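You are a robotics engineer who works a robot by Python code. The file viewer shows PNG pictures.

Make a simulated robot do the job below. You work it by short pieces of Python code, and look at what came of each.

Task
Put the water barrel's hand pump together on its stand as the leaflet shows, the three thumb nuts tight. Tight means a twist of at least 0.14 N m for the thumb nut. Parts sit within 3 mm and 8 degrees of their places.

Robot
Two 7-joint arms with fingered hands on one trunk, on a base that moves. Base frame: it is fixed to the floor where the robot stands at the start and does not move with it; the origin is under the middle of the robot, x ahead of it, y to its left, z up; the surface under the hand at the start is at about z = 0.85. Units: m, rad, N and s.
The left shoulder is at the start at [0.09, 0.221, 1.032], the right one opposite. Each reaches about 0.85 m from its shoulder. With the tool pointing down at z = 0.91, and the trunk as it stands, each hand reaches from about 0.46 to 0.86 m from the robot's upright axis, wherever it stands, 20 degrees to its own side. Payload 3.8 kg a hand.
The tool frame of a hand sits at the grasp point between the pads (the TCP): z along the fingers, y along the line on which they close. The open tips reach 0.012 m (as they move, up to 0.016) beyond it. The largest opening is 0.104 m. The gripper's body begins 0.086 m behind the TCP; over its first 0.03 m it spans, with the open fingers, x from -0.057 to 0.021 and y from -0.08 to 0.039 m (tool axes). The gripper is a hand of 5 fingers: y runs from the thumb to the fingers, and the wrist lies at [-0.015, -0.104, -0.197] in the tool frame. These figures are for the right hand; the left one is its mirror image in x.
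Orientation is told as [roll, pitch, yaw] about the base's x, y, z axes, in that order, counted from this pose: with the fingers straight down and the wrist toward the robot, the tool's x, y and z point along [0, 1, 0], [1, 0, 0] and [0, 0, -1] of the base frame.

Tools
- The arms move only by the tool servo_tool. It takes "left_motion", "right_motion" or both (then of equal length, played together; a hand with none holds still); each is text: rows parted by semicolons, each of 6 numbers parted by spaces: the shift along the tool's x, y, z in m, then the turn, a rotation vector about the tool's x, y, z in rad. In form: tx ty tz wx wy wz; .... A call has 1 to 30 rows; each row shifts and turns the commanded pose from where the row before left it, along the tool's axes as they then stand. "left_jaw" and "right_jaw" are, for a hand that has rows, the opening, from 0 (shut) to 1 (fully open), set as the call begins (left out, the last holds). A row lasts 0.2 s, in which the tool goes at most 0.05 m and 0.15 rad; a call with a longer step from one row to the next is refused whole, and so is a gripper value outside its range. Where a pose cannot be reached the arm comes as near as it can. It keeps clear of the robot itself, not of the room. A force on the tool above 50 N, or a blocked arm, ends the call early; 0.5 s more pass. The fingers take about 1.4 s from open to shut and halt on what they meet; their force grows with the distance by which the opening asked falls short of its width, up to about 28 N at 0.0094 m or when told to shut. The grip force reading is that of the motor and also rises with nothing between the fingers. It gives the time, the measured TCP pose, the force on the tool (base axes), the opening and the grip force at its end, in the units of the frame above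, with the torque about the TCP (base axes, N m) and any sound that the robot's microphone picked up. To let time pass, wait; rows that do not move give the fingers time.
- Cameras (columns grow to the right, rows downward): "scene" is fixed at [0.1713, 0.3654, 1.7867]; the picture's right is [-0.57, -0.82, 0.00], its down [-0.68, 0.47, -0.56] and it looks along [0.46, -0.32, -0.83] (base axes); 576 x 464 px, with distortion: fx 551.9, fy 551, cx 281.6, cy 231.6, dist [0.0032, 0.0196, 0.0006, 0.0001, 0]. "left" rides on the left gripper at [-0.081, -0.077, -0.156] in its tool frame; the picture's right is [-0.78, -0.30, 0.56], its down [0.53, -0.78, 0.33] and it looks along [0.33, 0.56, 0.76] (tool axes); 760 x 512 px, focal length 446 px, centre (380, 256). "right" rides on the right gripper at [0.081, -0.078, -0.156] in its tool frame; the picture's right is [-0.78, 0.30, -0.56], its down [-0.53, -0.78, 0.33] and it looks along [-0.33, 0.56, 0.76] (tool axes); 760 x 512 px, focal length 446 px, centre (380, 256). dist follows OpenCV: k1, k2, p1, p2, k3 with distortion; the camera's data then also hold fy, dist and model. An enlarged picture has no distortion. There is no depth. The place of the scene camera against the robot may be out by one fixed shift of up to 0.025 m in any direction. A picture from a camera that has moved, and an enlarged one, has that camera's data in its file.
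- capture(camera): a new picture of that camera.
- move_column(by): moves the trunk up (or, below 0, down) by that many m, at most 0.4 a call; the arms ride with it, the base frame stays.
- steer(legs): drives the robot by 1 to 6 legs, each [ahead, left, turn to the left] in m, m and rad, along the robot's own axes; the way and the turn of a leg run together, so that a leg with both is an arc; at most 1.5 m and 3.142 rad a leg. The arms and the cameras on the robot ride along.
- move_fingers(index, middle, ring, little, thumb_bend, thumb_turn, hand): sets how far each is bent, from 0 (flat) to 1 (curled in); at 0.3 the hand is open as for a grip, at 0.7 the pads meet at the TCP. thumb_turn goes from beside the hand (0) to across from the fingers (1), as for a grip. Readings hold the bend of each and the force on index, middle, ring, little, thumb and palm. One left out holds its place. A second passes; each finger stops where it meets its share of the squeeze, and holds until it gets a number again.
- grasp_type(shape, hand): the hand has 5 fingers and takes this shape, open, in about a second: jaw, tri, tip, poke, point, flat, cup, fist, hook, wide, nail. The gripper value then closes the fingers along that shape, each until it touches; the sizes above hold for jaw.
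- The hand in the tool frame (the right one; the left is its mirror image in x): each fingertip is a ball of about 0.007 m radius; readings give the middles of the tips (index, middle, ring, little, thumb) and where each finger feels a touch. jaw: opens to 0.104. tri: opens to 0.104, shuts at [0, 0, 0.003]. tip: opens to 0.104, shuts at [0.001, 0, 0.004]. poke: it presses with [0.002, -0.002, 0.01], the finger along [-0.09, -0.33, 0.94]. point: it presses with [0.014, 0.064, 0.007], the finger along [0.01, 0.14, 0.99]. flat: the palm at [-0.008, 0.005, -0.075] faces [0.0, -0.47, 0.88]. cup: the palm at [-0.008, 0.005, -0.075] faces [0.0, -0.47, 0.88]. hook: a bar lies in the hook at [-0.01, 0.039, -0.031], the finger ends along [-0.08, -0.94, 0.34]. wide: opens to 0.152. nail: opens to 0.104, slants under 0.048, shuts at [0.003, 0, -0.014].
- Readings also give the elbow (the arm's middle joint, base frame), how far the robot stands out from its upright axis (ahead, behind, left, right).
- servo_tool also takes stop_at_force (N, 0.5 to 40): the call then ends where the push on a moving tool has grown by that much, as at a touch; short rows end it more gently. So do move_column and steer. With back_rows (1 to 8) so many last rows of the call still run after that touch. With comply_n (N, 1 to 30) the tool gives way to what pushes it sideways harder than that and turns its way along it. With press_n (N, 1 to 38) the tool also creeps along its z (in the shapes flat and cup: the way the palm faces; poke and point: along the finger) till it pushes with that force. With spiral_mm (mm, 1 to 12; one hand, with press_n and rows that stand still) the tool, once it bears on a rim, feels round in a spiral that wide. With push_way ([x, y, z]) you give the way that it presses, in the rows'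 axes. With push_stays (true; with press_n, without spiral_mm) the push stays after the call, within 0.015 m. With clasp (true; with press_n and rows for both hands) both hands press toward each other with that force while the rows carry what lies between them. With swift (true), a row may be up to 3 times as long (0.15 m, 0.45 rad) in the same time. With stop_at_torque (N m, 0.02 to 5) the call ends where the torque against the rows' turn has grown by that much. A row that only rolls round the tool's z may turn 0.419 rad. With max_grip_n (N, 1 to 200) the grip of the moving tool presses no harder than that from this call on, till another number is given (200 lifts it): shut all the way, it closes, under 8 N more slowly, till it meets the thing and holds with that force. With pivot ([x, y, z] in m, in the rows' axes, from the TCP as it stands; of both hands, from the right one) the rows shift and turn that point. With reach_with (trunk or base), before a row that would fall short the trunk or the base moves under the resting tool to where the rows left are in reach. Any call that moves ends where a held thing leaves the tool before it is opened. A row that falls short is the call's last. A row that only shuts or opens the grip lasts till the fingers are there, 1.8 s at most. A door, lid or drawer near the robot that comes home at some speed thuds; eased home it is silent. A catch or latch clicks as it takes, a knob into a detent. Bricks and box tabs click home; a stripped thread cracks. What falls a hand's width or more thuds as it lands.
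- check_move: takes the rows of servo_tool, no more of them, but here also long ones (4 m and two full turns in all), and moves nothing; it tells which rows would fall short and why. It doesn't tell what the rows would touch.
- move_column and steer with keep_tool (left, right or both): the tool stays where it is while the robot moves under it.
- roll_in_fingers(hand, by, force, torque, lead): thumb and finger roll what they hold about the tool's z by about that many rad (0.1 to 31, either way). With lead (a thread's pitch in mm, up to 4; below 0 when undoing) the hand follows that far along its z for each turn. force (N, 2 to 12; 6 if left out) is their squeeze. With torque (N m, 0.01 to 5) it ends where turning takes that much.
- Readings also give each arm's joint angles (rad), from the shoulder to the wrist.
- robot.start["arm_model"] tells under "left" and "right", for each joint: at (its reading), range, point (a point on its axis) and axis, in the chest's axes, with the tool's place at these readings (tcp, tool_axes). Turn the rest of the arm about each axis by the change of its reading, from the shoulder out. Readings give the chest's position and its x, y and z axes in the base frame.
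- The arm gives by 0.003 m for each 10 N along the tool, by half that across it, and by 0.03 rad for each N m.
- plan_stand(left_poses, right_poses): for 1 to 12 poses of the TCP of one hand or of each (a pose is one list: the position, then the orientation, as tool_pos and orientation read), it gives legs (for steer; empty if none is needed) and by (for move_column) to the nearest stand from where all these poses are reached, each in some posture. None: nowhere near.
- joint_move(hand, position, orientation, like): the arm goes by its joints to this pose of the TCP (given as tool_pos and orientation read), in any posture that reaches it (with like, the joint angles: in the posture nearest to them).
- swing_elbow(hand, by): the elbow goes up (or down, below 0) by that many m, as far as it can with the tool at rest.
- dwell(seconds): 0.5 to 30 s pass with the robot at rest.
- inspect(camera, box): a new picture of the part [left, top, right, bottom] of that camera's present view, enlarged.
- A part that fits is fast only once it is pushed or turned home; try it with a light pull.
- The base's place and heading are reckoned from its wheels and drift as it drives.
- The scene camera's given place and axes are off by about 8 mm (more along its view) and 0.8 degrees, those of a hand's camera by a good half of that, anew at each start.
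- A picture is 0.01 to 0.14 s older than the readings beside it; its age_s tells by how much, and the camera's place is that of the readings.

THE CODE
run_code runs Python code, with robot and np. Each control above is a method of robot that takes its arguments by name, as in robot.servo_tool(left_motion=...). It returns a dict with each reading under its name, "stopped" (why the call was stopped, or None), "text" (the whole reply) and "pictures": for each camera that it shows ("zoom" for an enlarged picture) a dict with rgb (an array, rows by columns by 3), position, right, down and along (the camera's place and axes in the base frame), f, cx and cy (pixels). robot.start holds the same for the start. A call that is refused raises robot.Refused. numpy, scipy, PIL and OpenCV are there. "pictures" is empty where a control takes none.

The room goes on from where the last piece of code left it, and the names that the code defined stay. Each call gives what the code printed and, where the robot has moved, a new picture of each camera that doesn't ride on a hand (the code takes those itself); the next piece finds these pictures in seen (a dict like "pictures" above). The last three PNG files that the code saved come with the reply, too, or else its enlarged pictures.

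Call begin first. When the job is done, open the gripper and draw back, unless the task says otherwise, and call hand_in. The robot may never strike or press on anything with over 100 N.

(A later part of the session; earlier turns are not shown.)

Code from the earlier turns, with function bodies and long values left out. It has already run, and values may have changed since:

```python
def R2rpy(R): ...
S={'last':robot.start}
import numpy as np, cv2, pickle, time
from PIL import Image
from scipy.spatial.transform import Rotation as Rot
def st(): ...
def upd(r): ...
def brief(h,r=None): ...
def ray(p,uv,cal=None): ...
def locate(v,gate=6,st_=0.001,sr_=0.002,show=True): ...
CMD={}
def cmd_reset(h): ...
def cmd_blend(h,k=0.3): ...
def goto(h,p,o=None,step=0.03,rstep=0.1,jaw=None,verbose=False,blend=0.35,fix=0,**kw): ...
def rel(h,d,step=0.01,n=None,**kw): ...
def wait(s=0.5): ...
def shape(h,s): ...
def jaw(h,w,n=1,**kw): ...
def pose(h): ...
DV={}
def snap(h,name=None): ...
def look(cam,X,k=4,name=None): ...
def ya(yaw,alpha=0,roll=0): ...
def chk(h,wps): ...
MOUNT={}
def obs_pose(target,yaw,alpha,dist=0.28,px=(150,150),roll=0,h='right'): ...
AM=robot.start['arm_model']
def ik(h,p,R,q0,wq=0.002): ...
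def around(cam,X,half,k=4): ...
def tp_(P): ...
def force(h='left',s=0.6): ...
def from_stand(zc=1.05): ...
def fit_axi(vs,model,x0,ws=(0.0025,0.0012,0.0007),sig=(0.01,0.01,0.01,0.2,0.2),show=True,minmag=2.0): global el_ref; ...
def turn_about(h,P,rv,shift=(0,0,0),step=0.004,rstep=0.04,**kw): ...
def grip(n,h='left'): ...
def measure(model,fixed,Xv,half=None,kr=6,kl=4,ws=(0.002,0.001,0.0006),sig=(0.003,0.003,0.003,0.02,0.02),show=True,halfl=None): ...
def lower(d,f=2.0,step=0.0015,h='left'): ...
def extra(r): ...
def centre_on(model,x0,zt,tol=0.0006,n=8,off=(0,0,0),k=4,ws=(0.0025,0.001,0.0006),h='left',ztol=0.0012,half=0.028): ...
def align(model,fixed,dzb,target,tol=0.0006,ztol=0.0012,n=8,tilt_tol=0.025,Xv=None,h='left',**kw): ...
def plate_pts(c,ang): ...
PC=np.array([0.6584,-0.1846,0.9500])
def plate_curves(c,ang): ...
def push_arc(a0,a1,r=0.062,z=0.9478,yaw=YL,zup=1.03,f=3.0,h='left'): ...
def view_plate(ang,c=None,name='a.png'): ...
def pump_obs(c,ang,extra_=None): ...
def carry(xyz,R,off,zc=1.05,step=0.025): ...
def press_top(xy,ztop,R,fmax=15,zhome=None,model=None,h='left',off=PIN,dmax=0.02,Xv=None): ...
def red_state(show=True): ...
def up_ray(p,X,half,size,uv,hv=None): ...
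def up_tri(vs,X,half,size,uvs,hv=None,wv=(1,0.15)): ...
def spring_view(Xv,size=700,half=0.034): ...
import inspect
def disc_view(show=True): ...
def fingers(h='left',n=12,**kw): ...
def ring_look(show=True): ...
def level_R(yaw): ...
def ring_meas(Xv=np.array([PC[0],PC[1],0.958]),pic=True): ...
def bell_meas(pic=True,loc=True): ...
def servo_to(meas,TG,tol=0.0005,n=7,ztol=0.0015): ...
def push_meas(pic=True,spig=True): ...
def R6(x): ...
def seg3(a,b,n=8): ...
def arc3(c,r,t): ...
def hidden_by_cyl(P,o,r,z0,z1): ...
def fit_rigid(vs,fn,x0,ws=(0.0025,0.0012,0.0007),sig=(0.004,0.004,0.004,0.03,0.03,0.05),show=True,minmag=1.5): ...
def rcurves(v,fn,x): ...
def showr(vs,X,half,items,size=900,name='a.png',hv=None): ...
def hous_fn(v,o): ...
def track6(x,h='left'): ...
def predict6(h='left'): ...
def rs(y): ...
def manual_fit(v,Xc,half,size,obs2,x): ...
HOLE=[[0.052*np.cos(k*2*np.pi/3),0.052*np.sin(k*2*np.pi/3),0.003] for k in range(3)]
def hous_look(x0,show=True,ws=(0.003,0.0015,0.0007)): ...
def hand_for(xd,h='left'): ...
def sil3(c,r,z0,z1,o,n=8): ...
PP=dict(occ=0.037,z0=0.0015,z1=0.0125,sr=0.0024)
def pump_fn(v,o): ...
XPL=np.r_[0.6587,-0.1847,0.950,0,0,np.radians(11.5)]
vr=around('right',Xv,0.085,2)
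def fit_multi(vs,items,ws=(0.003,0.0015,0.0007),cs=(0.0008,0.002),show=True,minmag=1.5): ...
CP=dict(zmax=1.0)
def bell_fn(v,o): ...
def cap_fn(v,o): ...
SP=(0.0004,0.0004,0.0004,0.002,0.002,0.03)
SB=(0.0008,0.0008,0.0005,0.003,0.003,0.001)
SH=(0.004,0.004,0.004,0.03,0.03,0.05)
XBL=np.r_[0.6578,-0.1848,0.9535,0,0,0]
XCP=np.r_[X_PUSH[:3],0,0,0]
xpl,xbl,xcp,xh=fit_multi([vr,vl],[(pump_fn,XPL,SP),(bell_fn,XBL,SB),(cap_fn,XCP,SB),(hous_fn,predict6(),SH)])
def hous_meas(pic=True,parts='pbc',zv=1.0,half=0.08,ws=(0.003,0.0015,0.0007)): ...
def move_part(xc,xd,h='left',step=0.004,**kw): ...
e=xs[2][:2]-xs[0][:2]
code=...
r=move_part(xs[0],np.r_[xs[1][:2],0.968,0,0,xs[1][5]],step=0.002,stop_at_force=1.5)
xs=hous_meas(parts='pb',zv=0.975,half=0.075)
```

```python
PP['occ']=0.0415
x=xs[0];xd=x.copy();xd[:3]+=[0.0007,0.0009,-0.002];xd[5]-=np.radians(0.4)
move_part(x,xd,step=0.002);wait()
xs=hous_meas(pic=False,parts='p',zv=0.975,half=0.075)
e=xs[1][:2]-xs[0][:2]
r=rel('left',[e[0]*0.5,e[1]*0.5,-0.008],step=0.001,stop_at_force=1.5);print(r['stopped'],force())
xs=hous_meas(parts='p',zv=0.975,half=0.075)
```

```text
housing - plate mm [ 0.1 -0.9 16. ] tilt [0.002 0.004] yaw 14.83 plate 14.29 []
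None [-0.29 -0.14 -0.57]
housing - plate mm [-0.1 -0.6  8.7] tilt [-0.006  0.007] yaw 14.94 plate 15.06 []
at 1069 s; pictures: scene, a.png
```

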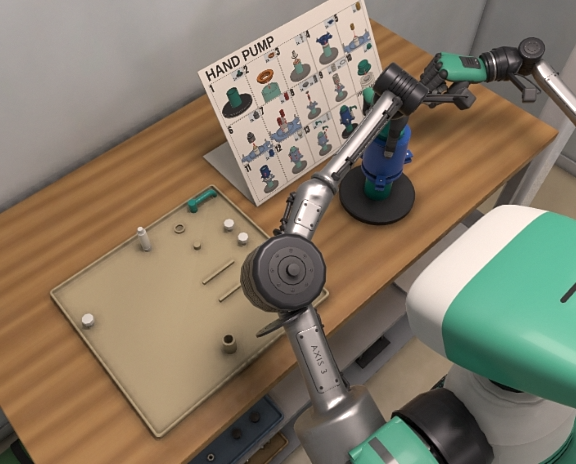

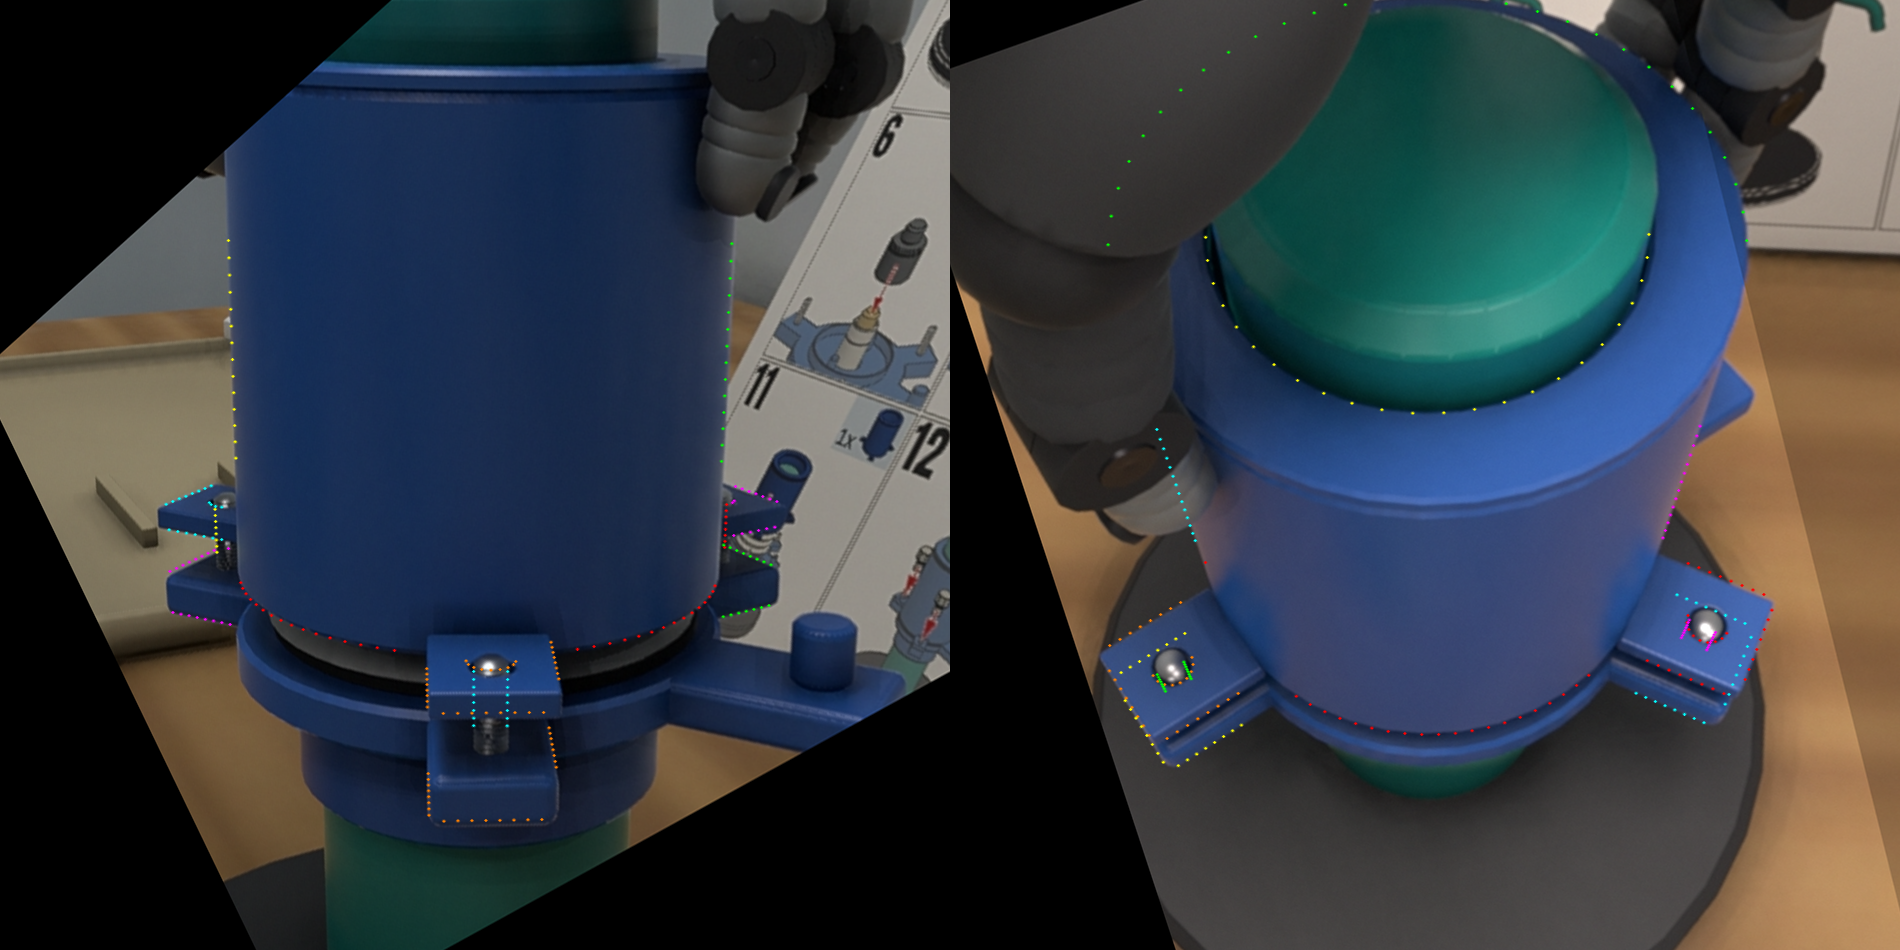

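```python
r=rel('left',[0,0.0002,-0.0095],step=0.001,stop_at_force=2.0);print(r['stopped'],force(),brief('left'),st()['left_touch'])
XPL[5]=np.radians(15)
xs=hous_meas(parts='p',zv=0.975,half=0.075)
```

```text
stopped in row 10 (left hand): the force on the tool changed by as much as was asked; the commanded pose now lies on the row's line, as far along as the tool got [ 0.04 -0.16 -0.15] left pos [ 0.6583 -0.1868  1.0237] rpy [ 0.016  0.005 -0.691] F [-0.3, -0.7, -1.1] T [-0.01, -0.02, 0.0] w 0.0710 grip 7.2 ff [3.5, 3.1, 0.0, 0.0, 6.5, 0.0] stop=None [[-0.0069, 0.0396, 0.0032], [0.0089, 0.0387, 0.0033], None, None, [0.0003, -0.0389, 0.0019]]
housing - plate mm [-1.3 -1.6  0.7] tilt [0.007 0.002] yaw 14.79 plate 14.74 []
at 1073 s; pictures: scene, a.png
```

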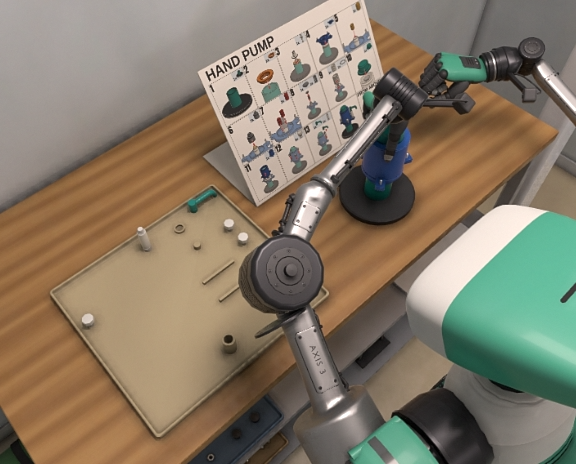

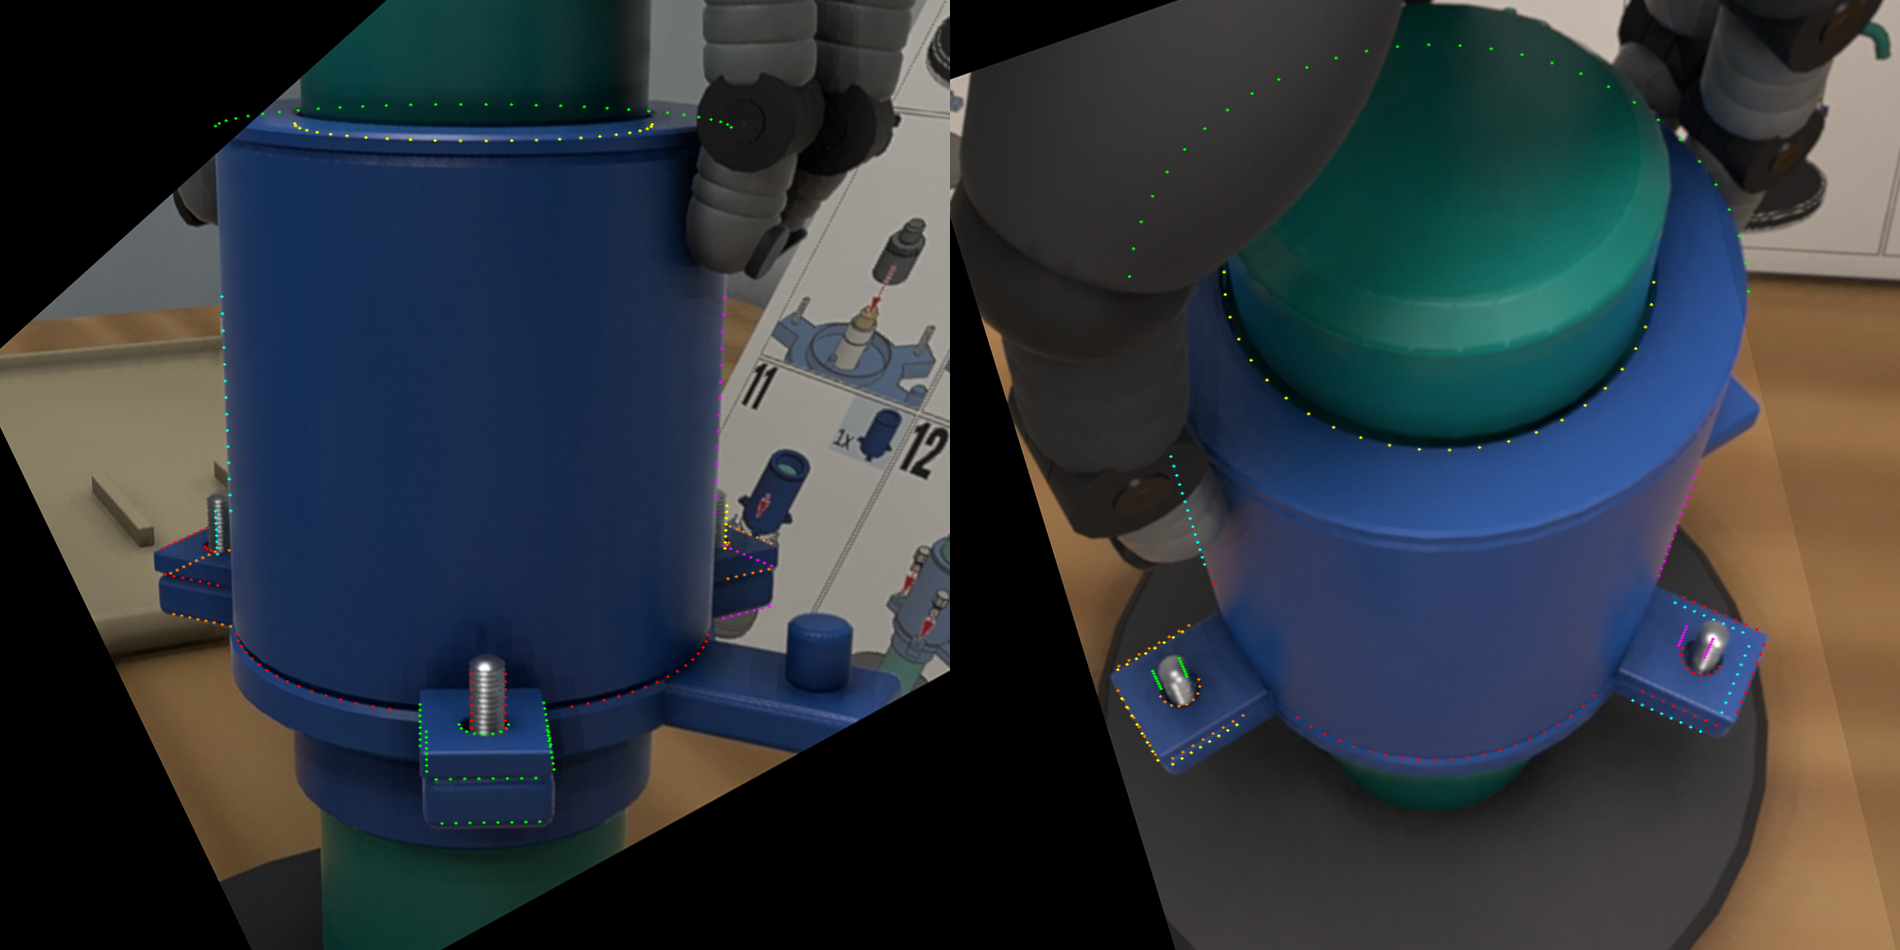

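```python
AX=np.array([0.6580,-0.1850,1.0])
rel('left',[0.0004,0.0004,-0.0004],step=0.001);print(force())
for i in range(3):
    r=turn_about('left',AX,[0,0,np.radians(10)],rstep=0.03,stop_at_force=3);print(r['stopped'],force(),st()['left_torque'],np.round(st()['left_joint angles'],2))
    if r['stopped']: break
XPL[5]=np.radians(44);xs=hous_meas(parts='p',zv=0.975,half=0.075)
```

```text
[-0.81 -0.43  1.23]
None [-0.08 -0.28  1.41] [-0.02, 0.02, 0.03] [ 2.38 -0.04 -1.62  1.22  1.62 -1.22  0.81]
None [-0.09 -0.62 -0.99] [0.03, 0.0, -0.01] [ 2.39 -0.08 -1.62  1.2   1.56 -1.31  0.99]
None [-0.3  -0.59  1.34] [-0.04, 0.02, 0.01] [ 2.41 -0.14 -1.65  1.15  1.55 -1.39  1.14]
housing - plate mm [ 0.2  0.4 -0.6] tilt [-0.006  0.007] yaw 44.92 plate 44.39 []
at 1080 s; pictures: scene, a.png
```

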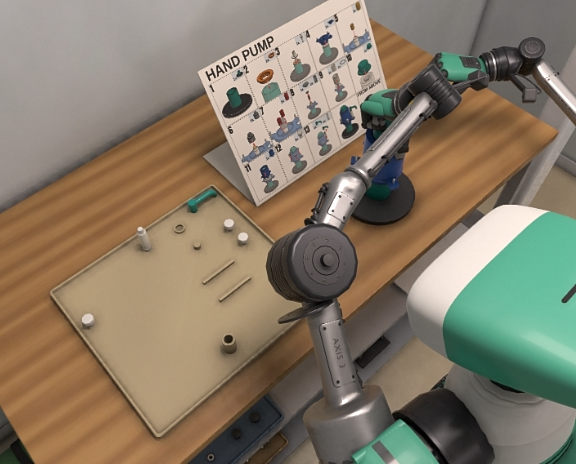

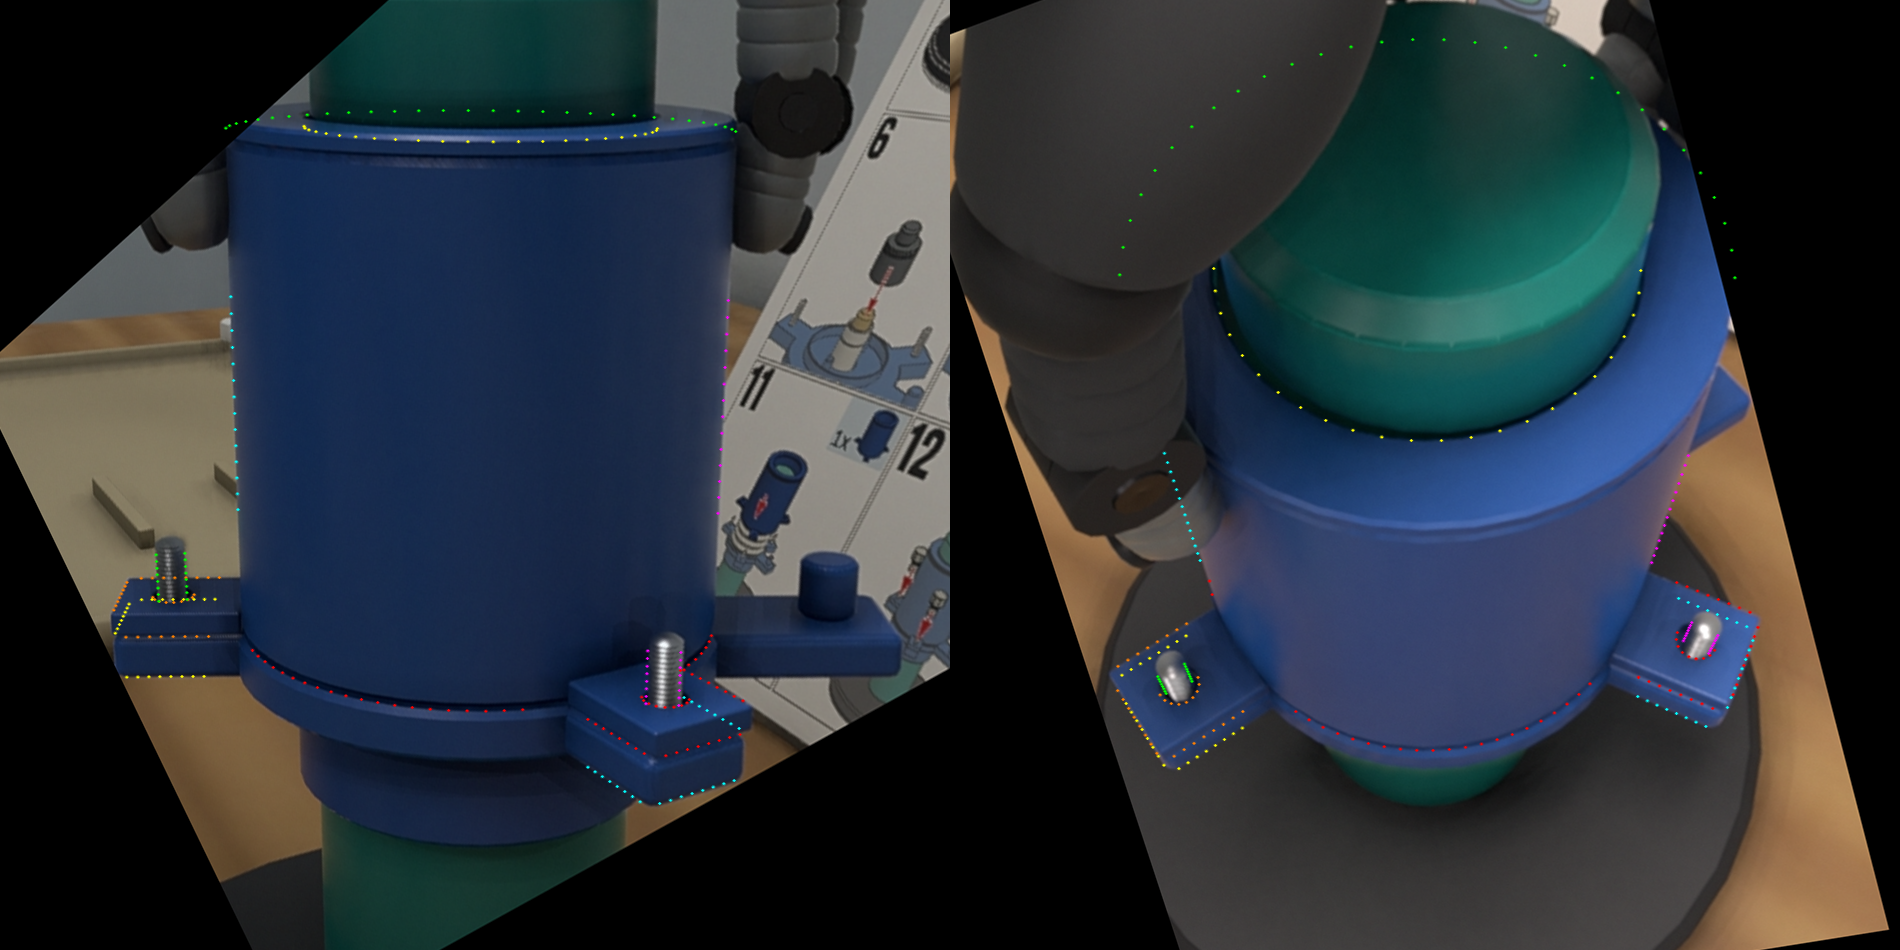

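```python
def spin_pump(deg,y0=None,z=1.0275,gn=5):
    """hand is open round the housing; turn the pump by deg"""
    if y0 is None: y0=-0.18-np.radians(deg) if deg>0 else -0.25
    goto('left',[AX[0],AX[1]+0.001,z],ya(y0),step=0.004,rstep=0.1,stop_at_force=3);wait()
    for i in range(3):
        p,R=pose('left');v=look('left',np.r_[AX[:2],1.04],2);v['dv']=np.zeros(6)
        x=fit_axi([v],[('c',0.0403,-0.0003,('near',0.2),''),('c',0.0268,0.0203,('near',0.3),''),('c',0.028,0.0,('near',0.3),'')],np.r_[AX[:2],1.0335,0,0],sig=(0.004,0.004,0.0003,0.001,0.001),show=False)
        e=np.r_[x[:2]-p[:2],0];print('centre err',np.round(e*1000,1),end=' ')
        if np.linalg.norm(e)<0.0013: break
        rel('left',e*0.8);wait()
    jaw('left',0.0,max_grip_n=gn);wait(1.0);wait();print(st()['left_finger forces'],st()['left_mean force'])
    P=CMD['left'][0].copy();n=int(np.ceil(abs(deg)/12))
    for i in range(n):
        r=turn_about('left',P,[0,0,np.radians(deg/n)],rstep=0.035,stop_at_force=3.5)
        if r['stopped']: break
    print('after',force(),st()['left_torque']);jaw('left',0.094);wait(1.0)
turn_about('left',AX,[0,0,np.radians(-0.5)]);jaw('left',0.094);wait(1.0);print(brief('left'))
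spin_pump(35)
rel('left',[0,0,0.045],step=0.008);wait()
def pump_meas(yaw0,pic=True,cams=('right','left'),ws=(0.004,0.002,0.0008)):
    Xv=np.array([PC[0],PC[1],0.98]);vs=[around(c,Xv,0.08,2 if c!='scene' else 6) for c in cams]
    for v in vs: v['dv']=S.get('dvr',np.zeros(6)).copy() if v['cam']=='right' else np.zeros(6)
    x0=np.r_[0.6583,-0.1848,0.9503,0,0,np.radians(yaw0)]
    xs=fit_multi(vs,[(both_fn,x0,(0.0006,0.0006,0.0004,0.003,0.003,0.1))],show=pic,ws=ws);x=xs[0];print('pump',np.round(x[:5],4),'yaw %.2f'%np.degrees(x[5]));S['v']=vs
    if pic: showr(vs,Xv,0.085,[(both_fn,x)],950 if len(vs)<3 else 660)
    return x
def both_fn(v,o):
    out=[]
    for nm,(P,T) in hous_fn(v,o):
        if nm in('top','hole'): continue
        out.append((nm,(P,T)))
    az=np.arctan2(o[1],o[0]);out.append(('capb',sil3([0,0],0.0268,0.087,0.101,o)))
    if o[2]>0.15: out.append(('hole',arc3([0,0,0.083],0.028,az+np.linspace(-1.1,1.1,16))));out.append(('captop',arc3([0,0,0.107],0.0233,az+np.linspace(2.0,4.3,16))))
    for i in range(3):
        P,T=sil3(HOLE[i],0.0024,0.005,0.013,o);k=~hidden_by_cyl(P,o,0.0415,0,0.083);out.append(('stud%d'%i,(P[k],T[k])))
    return out
XPU=pump_meas(78.5)
```

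```text
left pos [ 0.6586 -0.1848  1.0228] rpy [ 0.015  0.008 -0.182] F [-0.2, 0.6, 2.6] T [0.01, 0.0, 0.0] w 0.0939 grip 0.0 ff [0.0, 0.0, 1.4, 0.0, 0.1, 0.0] stop=None
centre err [-0.5  0.6  0. ] [2.4, 2.3, 0.0, 0.1, 4.5, 0.0] [0.28, 0.12, 0.07]
after [-0.16 -0.02  0.33] [-0.04, 0.0, 0.02]
r 0 bot:0.04(22) sil:0.19(27) tab1:0.12(29) tab2:0.20(28) capb:0.15(10) stud1:0.39(13) stud2:0.46(13)
l 0 bot:0.25(25) sil:0.10(28) tab1:0.29(12) tab2:0.14(16) capb:0.07(16) hole:0.39(16) captop:0.12(14) stud1:0.16(16) stud2:0.31(8)
right dv [ 0.7 -0.  -2.6 -0.1 -0.  -0. ]
left dv [ 0.5 -0.9 -1.4  0.5  1.6  0.3]
pump [ 0.6584 -0.1845  0.9501 -0.0005  0.0013] yaw 79.25
at 1099 s; pictures: scene, a.png
```

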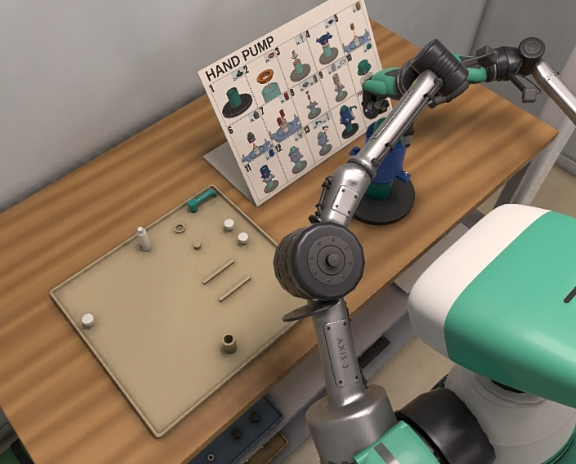

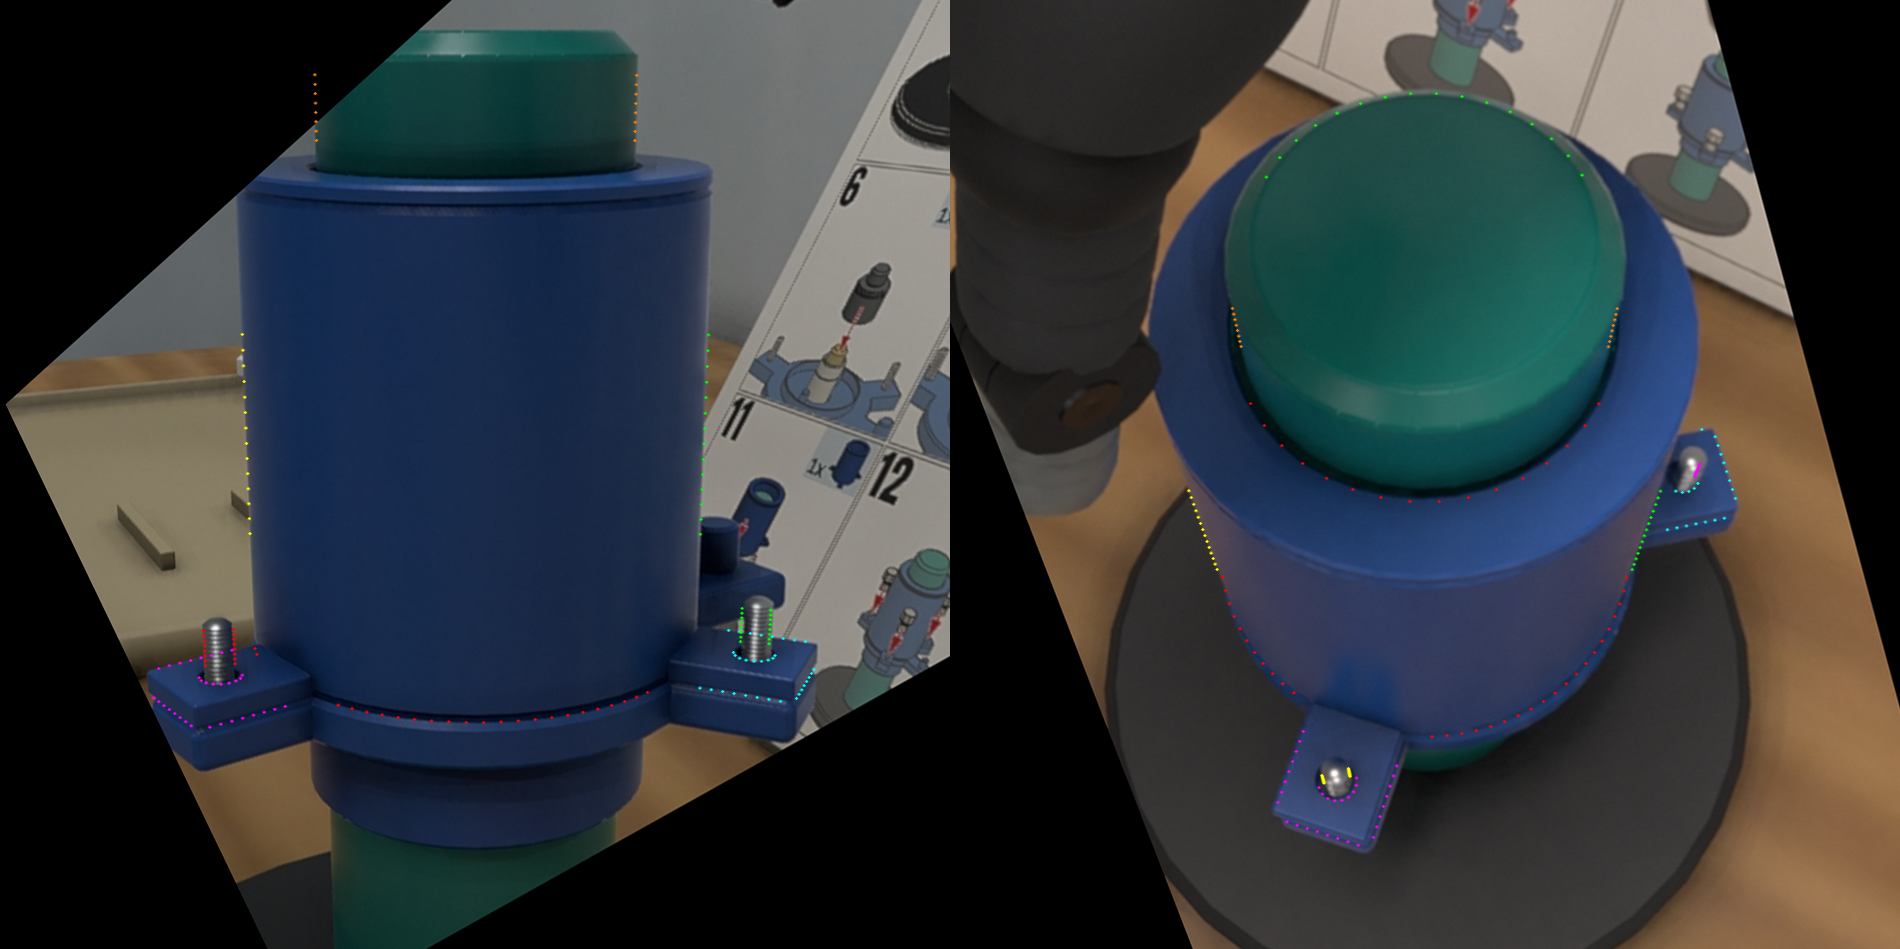

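```python
PA=np.array([0.6584,-0.1846])
def lean_R(psi,lean):
    """left hand at yaw psi, its top leaning toward tool +x"""
    R=ya(psi);return Rot.from_rotvec(np.cross([0,0,1.],R[:,0])*lean).as_matrix()@R
q0=np.array(st()['left_joint angles']);print(np.array(AM['left']['range']).T, st()['chest position'])
for th in (0,10,20,30):
    for dl in (0,5):
        N=np.r_[PA+0.052*np.array([np.cos(np.radians(th)),np.sin(np.radians(th))]),0.976];R=lean_R(np.radians(th-90-dl),0.12)
        q,err=ik('left',N,R,q0)
        print(th,dl,chk('left',[(N+[0,0,0.1],R),(N,R)])[:90],np.round(q,2),round(err,4))
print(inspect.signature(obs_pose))
pR,RR=CMD['right']
for d in (10,15,20):
    Q=Rot.from_rotvec([0,0,np.radians(d)]).as_matrix();c=np.r_[PA,0];pn=c+Q@(pR-c)+[0.02,0,0]
    print(d,pn,chk('right',[(pn,Q@RR)])[:120])
```

```text
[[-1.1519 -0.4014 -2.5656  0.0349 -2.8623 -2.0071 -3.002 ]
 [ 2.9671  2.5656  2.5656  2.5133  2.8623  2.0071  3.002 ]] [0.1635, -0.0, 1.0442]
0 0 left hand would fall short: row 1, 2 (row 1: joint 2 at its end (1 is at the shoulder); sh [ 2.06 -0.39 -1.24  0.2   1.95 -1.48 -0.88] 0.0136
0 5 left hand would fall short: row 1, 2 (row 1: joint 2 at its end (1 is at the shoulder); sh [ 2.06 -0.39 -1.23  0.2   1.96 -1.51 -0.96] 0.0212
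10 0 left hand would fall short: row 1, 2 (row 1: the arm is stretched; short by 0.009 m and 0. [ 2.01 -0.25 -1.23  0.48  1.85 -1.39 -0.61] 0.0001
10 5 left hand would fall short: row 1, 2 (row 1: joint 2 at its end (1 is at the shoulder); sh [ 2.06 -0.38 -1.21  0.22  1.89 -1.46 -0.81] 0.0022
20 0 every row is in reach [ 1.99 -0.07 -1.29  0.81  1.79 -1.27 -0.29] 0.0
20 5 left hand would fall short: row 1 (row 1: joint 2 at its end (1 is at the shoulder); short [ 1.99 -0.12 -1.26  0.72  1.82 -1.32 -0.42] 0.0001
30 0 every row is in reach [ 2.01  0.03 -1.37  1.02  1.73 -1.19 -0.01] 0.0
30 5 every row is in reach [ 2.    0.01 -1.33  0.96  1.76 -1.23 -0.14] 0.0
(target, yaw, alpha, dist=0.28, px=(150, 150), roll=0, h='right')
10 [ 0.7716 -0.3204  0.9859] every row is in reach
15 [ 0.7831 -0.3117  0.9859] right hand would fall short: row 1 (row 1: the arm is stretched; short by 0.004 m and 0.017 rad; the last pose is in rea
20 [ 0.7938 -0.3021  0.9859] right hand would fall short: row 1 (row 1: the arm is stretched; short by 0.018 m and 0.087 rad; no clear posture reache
at 1099 s; pictures: scene
```

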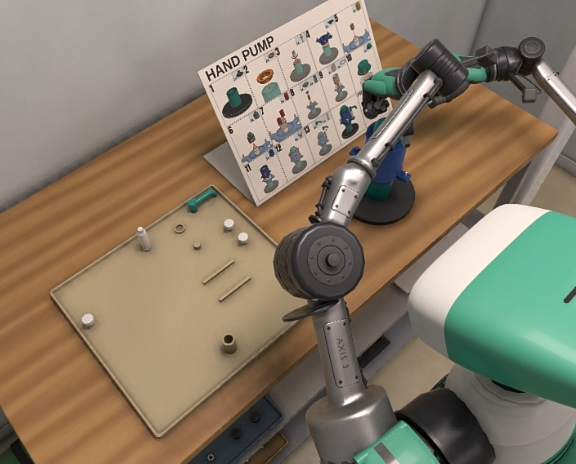

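```python
print({k:st()[k] for k in st() if 'stands' in k or 'base' in k or 'column' in k or 'trunk' in k})
qR=np.array(st()['right_joint angles'])
for sh in ((0.04,-0.08),(0.05,-0.10),(0.03,-0.12),(0.06,-0.06)):
    s=np.r_[sh,0]
    for th in (0,8):
        N=np.r_[PA+0.052*np.array([np.cos(np.radians(th)),np.sin(np.radians(th))]),0.976];R=lean_R(np.radians(th-90-3),0.12)
        q,err=ik('left',N-s,R,q0);q2,err2=ik('left',N-s+[0,0,0.1],R,q0);print(sh,th,np.round(q,2),round(err,4),np.round(q2,2),round(err2,4))
    Q=Rot.from_rotvec([0,0,np.radians(15)]).as_matrix();pn=c+Q@(pR-c)+[0.02,0,0];q,err=ik('right',pn-s,Q@RR,qR);print('  right',np.round(q,2),round(err,4))
vs_=snap('scene');Image.fromarray(cv2.resize(vs_['rgb'],None,fx=2.5,fy=2.5,interpolation=cv2.INTER_CUBIC)).save('a.png')
```

```text
{'trunk travel left (down, up)': [-0.123, 0.333], 'stands out': [0.657, 0.355, 0.295, 0.587]}
(0.04, -0.08) 0 [ 1.91  0.08 -1.19  0.97  1.9  -1.49 -0.64] 0.0 [ 2.13 -0.08 -1.11  0.64  1.94 -1.67 -0.69] 0.0001
(0.04, -0.08) 8 [ 1.91  0.17 -1.22  1.12  1.87 -1.41 -0.46] 0.0 [ 2.1   0.04 -1.13  0.84  1.91 -1.58 -0.49] 0.0
  right [ 1.55  0.92 -0.93  1.11  2.51 -1.34 -1.25] 0.0
(0.05, -0.1) 0 [ 1.89  0.17 -1.18  1.1   1.9  -1.49 -0.6 ] 0.0 [ 2.09  0.04 -1.1   0.83  1.95 -1.66 -0.61] 0.0
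(0.05, -0.1) 8 [ 1.9   0.25 -1.21  1.23  1.88 -1.41 -0.43] 0.0 [ 2.08  0.13 -1.12  0.98  1.92 -1.58 -0.44] 0.0
  right [ 1.52  0.95 -0.93  1.23  2.52 -1.27 -1.22] 0.0
(0.03, -0.12) 0 [ 1.9   0.17 -1.17  1.02  1.91 -1.53 -0.67] 0.0 [ 2.11  0.02 -1.1   0.7   1.95 -1.7  -0.71] 0.0001
(0.03, -0.12) 8 [ 1.9   0.26 -1.2   1.15  1.89 -1.44 -0.51] 0.0 [ 2.09  0.13 -1.12  0.89  1.93 -1.61 -0.53] 0.0
  right [ 1.56  0.87 -0.96  1.15  2.49 -1.26 -1.22] 0.0
(0.06, -0.06) 0 [ 1.91  0.07 -1.19  1.05  1.89 -1.46 -0.56] 0.0 [ 2.11 -0.07 -1.11  0.75  1.94 -1.63 -0.6 ] 0.0001
(0.06, -0.06) 8 [ 1.91  0.15 -1.23  1.18  1.86 -1.37 -0.39] 0.0 [ 2.09  0.03 -1.13  0.93  1.91 -1.54 -0.41] 0.0
  right [ 1.51  1.   -0.91  1.18  2.55 -1.35 -1.25] 0.0
at 1099 s; pictures: a.png
```

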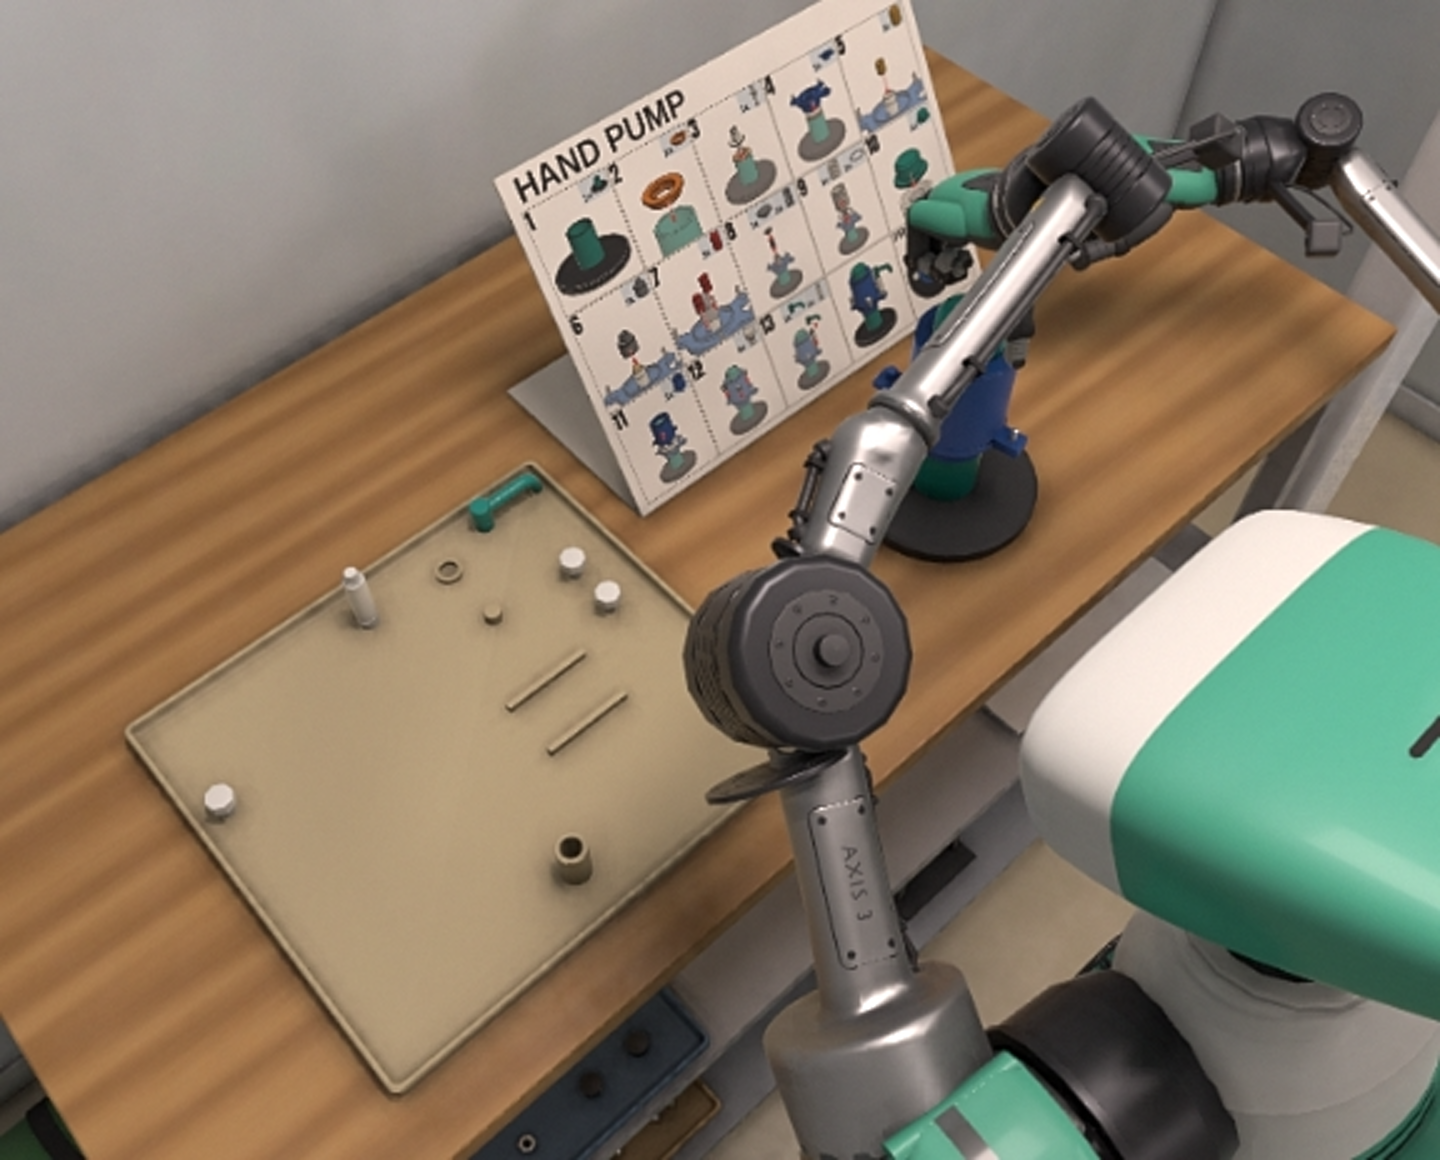

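```python
for nm,uv,z in (('wall foot',(1420/2.5,400/2.5),0.0),('wall foot2',(1440/2.5,425/2.5),0.0),('table corner',(1395/2.5,328/2.5),0.852),('table edge',(1000/2.5,690/2.5),0.852),('table edge2',(600/2.5,1080/2.5),0.852)):
    o,d=ray(vs_,uv);print(nm,np.round(o+d*(z-o[2])/d[2],3))
print(st()['right_elbow'],st()['left_elbow'],[k for k in st() if not k.startswith(('left','right'))])
```

```text
wall foot [ 0.798 -1.489 -0.   ]
wall foot2 [ 0.743 -1.471 -0.   ]
table corner [ 0.565 -0.647  0.852]
table edge [ 0.478 -0.097  0.852]
table edge2 [0.403 0.31  0.852]
[0.324, -0.4836, 0.9963] [0.4363, 0.1467, 1.1871] ['stopped', 'text', 'time_s', 'trunk travel left (down, up)', 'robot x, y, heading', 'stands out', 'chest position', 'chest axes', 'pictures', 'arm_model', 'stopped in row 8 (left hand)', 'stopped in row 7 (left hand)', 'stopped in row 17 (left hand)', 'stopped in row 3 (left hand)', 'heard', 'stopped in row 10 (left hand)', 'stopped in row 4 (left hand)']
at 1099 s; pictures: none, as the robot has not moved
```

```python
from_stand(1.11);rel('right',[0,0,0.02]);wait()
goto('left',[0.66,0.2,1.11],ya(-0.6));wait()
print(st()['robot x, y, heading'])
r=upd(robot.steer(legs=[[0.025,-0.12,0.0]]));extra(r);print(r['stopped'],r['robot x, y, heading']);wait(1.0)
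cmd_reset('left');cmd_reset('right');DV.clear();S['dvr']=np.zeros(6)
print(brief('left'));print(brief('right'))
vL=snap('left','a.png');vR=snap('right','b.png')
for v in (vL,vR): locate(v,gate=12,st_=0.005,sr_=0.005)
```

```text
[0.1103, 0.0019, 0.001]
None [0.1341, -0.1238, 0.001]
left pos [0.6861 0.0727 1.1095] rpy [-0.005 -0.001 -0.606] F [-0.1, -0.3, 0.0] T [-0.04, 0.0, 0.01] w 0.0937 grip 0.2 ff [0.0, 0.1, 0.1, 0.1, 0.1, 0.0] stop=None
right pos [ 0.7505 -0.4616  1.0015] rpy [ 0.004 -0.72   1.09 ] F [-0.5, 0.5, -0.7] T [0.01, 0.02, -0.02] w 0.0000 grip 0.2 ff [0.1, 0.0, 0.1, 0.0, 0.0, 0.1] stop=None
located with 327 dv mm/mrad [-0.6  1.1 -1.  -0.7  1.  -0.3] med px 0.20
located with 187 dv mm/mrad [-0.6 -3.1  0.6 -0.5 -0.5  0.9] med px 0.54
at 1108 s; pictures: scene, a.png, b.png
```

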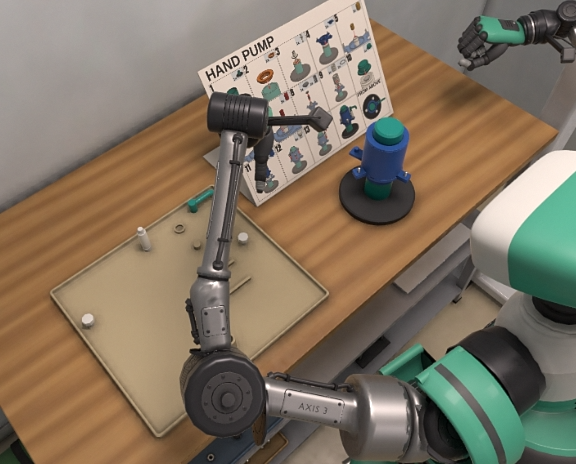

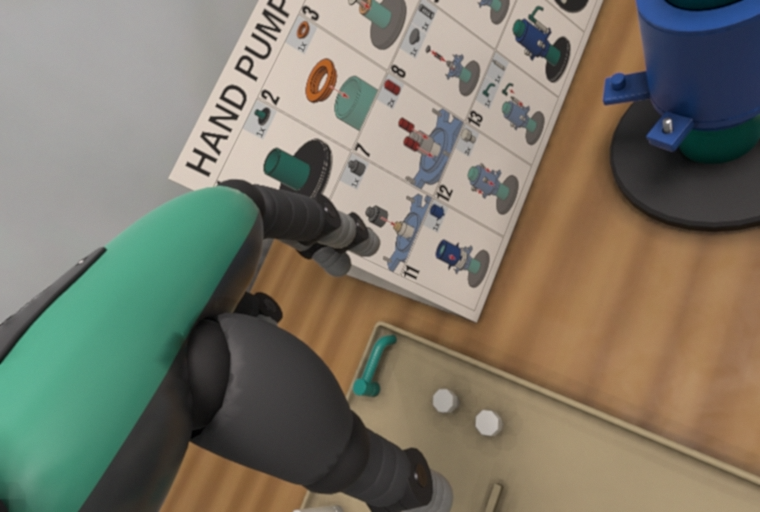

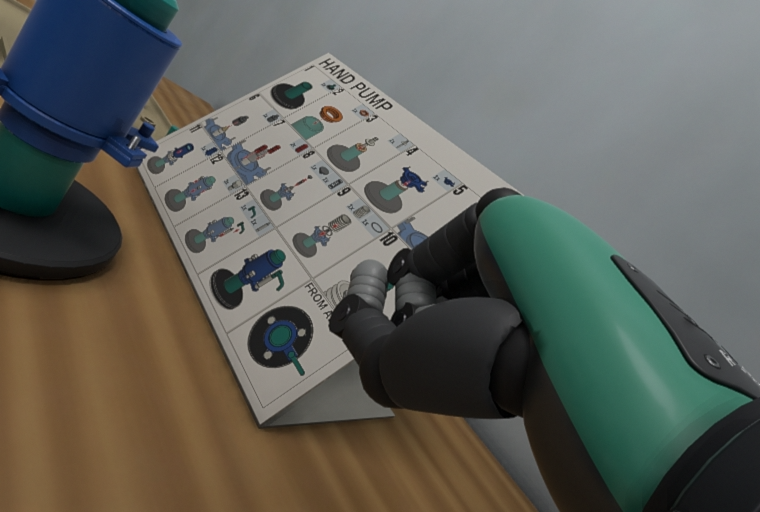

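```python
th=np.radians(4);N=np.r_[PA+0.052*np.array([np.cos(th),np.sin(th)]),0.975]
LA=np.array([0.775,0.038,0.853]);LB=np.array([0.822,-0.380,0.853]);LU=np.array([0.93,0.055,1.112]);Ln=np.cross(LU-LA,LB-LA);Ln/=np.linalg.norm(Ln);Ln*=np.sign(Ln[2]);print(Ln)
box=np.array([[x,y,z] for x in (-0.058,0.028) for y in (-0.052,0.041) for z in (-0.129,-0.012)])
qR=np.array(st()['right_joint angles']);o_m,Rc=MOUNT['right']
print(R2rpy(CMD['right'][1]))
res=[]
for yaw in (1.2,1.35,1.5,1.65):
  for al in (0.6,0.72,0.85):
    for px in ((200,130),(280,110),(350,100)):
      for dist in (0.28,0.32):
        out=obs_pose(N,yaw,al,dist,px);p,R=out[0],out[1]
        cam=p+R@o_m;d=cam-N;hd=np.degrees(np.arctan2(d[1],d[0]));el=np.degrees(np.arctan2(d[2],np.hypot(d[0],d[1])))
        B=p+box@R.T;cl=((B-LA)@Ln).min();cn=np.hypot(B[:,0]-N[0],B[:,1]-N[1]).min();zmin=B[:,2].min()
        if -96<hd<-80 and 0<el<18 and cl>0.03 and cn>0.11 and zmin>0.89:
            q,err=ik('right',p,R,qR);res.append((yaw,al,px,dist));print(yaw,al,px,dist,'hd %.0f el %.0f leaflet %.0f nut %.0f zmin %.3f'%(hd,el,cl*1000,cn*1000,zmin),np.round(p,3),np.round(q,2),round(err,4))
```

```text
[-0.8514 -0.0957  0.5158]
[ 0.004  -0.72    1.0923]
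1.35 0.72 (200, 130) 0.32 hd -96 el 12 leaflet 38 nut 156 zmin 0.951 [ 0.794 -0.352  0.976] [ 1.59  0.82 -0.94  0.96  2.47 -1.38 -1.28] 0.0
1.5 0.6 (280, 110) 0.32 hd -93 el 12 leaflet 30 nut 146 zmin 0.936 [ 0.785 -0.348  0.955] [ 1.67  0.72 -1.01  0.8   2.4  -1.57 -1.35] 0.0001
at 1108 s; pictures: none, as the robot has not moved
```

```python
out=obs_pose(N,1.35,0.72,0.32,(200,130));pO2,RO2=out[0],out[1]
goto('right',pO2+[-0.02,-0.02,0.02],RO2,step=0.015,rstep=0.05);goto('right',pO2,RO2,step=0.01);wait();print(brief('right'))
print(chk('left',[([AX[0],AX[1],1.11],ya(0.15)),([AX[0],AX[1],1.03],ya(0.15)),([AX[0],AX[1],1.03],ya(-1.25))]))
def to_pump(yaw,z=1.03):
    p=CMD['left'][0];goto('left',[p[0],p[1],max(1.10,p[2])],step=0.025)
    if st()['left_shape']!='tri': shape('left','tri')
    jaw('left',0.098,max_grip_n=5)
    goto('left',[AX[0],AX[1],1.10],ya(yaw));wait();cmd_blend('left',0.4)
    goto('left',[AX[0],AX[1],1.07],step=0.01);wait();cmd_blend('left',0.4)
to_pump(0.15);spin_pump(-79,y0=0.15,z=1.030);print(np.round(st()['left_joint angles'],2))
rel('left',[0,0,0.06],step=0.01);wait()
XPU=pump_meas(0.5)
```

```text
right pos [ 0.7953 -0.3552  0.978 ] rpy [-0.005 -0.717  1.348] F [-0.5, -0.1, 0.6] T [-0.01, -0.01, 0.0] w 0.0000 grip 0.0 ff [0.0, 0.0, 0.1, 0.0, 0.0, 0.0] stop=None
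every row is in reach
centre err [ 2.2 -0.4  0. ] centre err [-1.1  1.2  0. ] centre err [-0.8  0.2  0. ] [3.5, 2.2, 0.0, 0.1, 5.7, 0.0] [-0.06, 0.14, -0.2]
after [0.32 0.03 1.59] [0.02, 0.03, -0.01]
[ 2.15  0.43 -1.37  1.53  1.87 -1.24 -0.05]
r 0 bot:0.11(19) sil:0.10(23) tab0:0.13(33) tab2:0.47(11) capb:0.07(8) stud0:0.55(3) stud2:0.57(5)
l 0 bot:0.25(13) sil:0.11(28) tab1:0.08(25) tab2:0.09(22) capb:0.25(16) hole:0.10(16) captop:0.37(11) stud1:0.00(11) stud2:0.42(9)
right dv [ 1.2  0.1  0.6 -0.8  2.   1.4]
left dv [ 0.1  1.1  0.1 -1.5 -1.3  0.9]
pump [ 0.6575 -0.1854  0.9503  0.0013  0.0004] yaw -3.69
at 1144 s; pictures: scene, a.png
```

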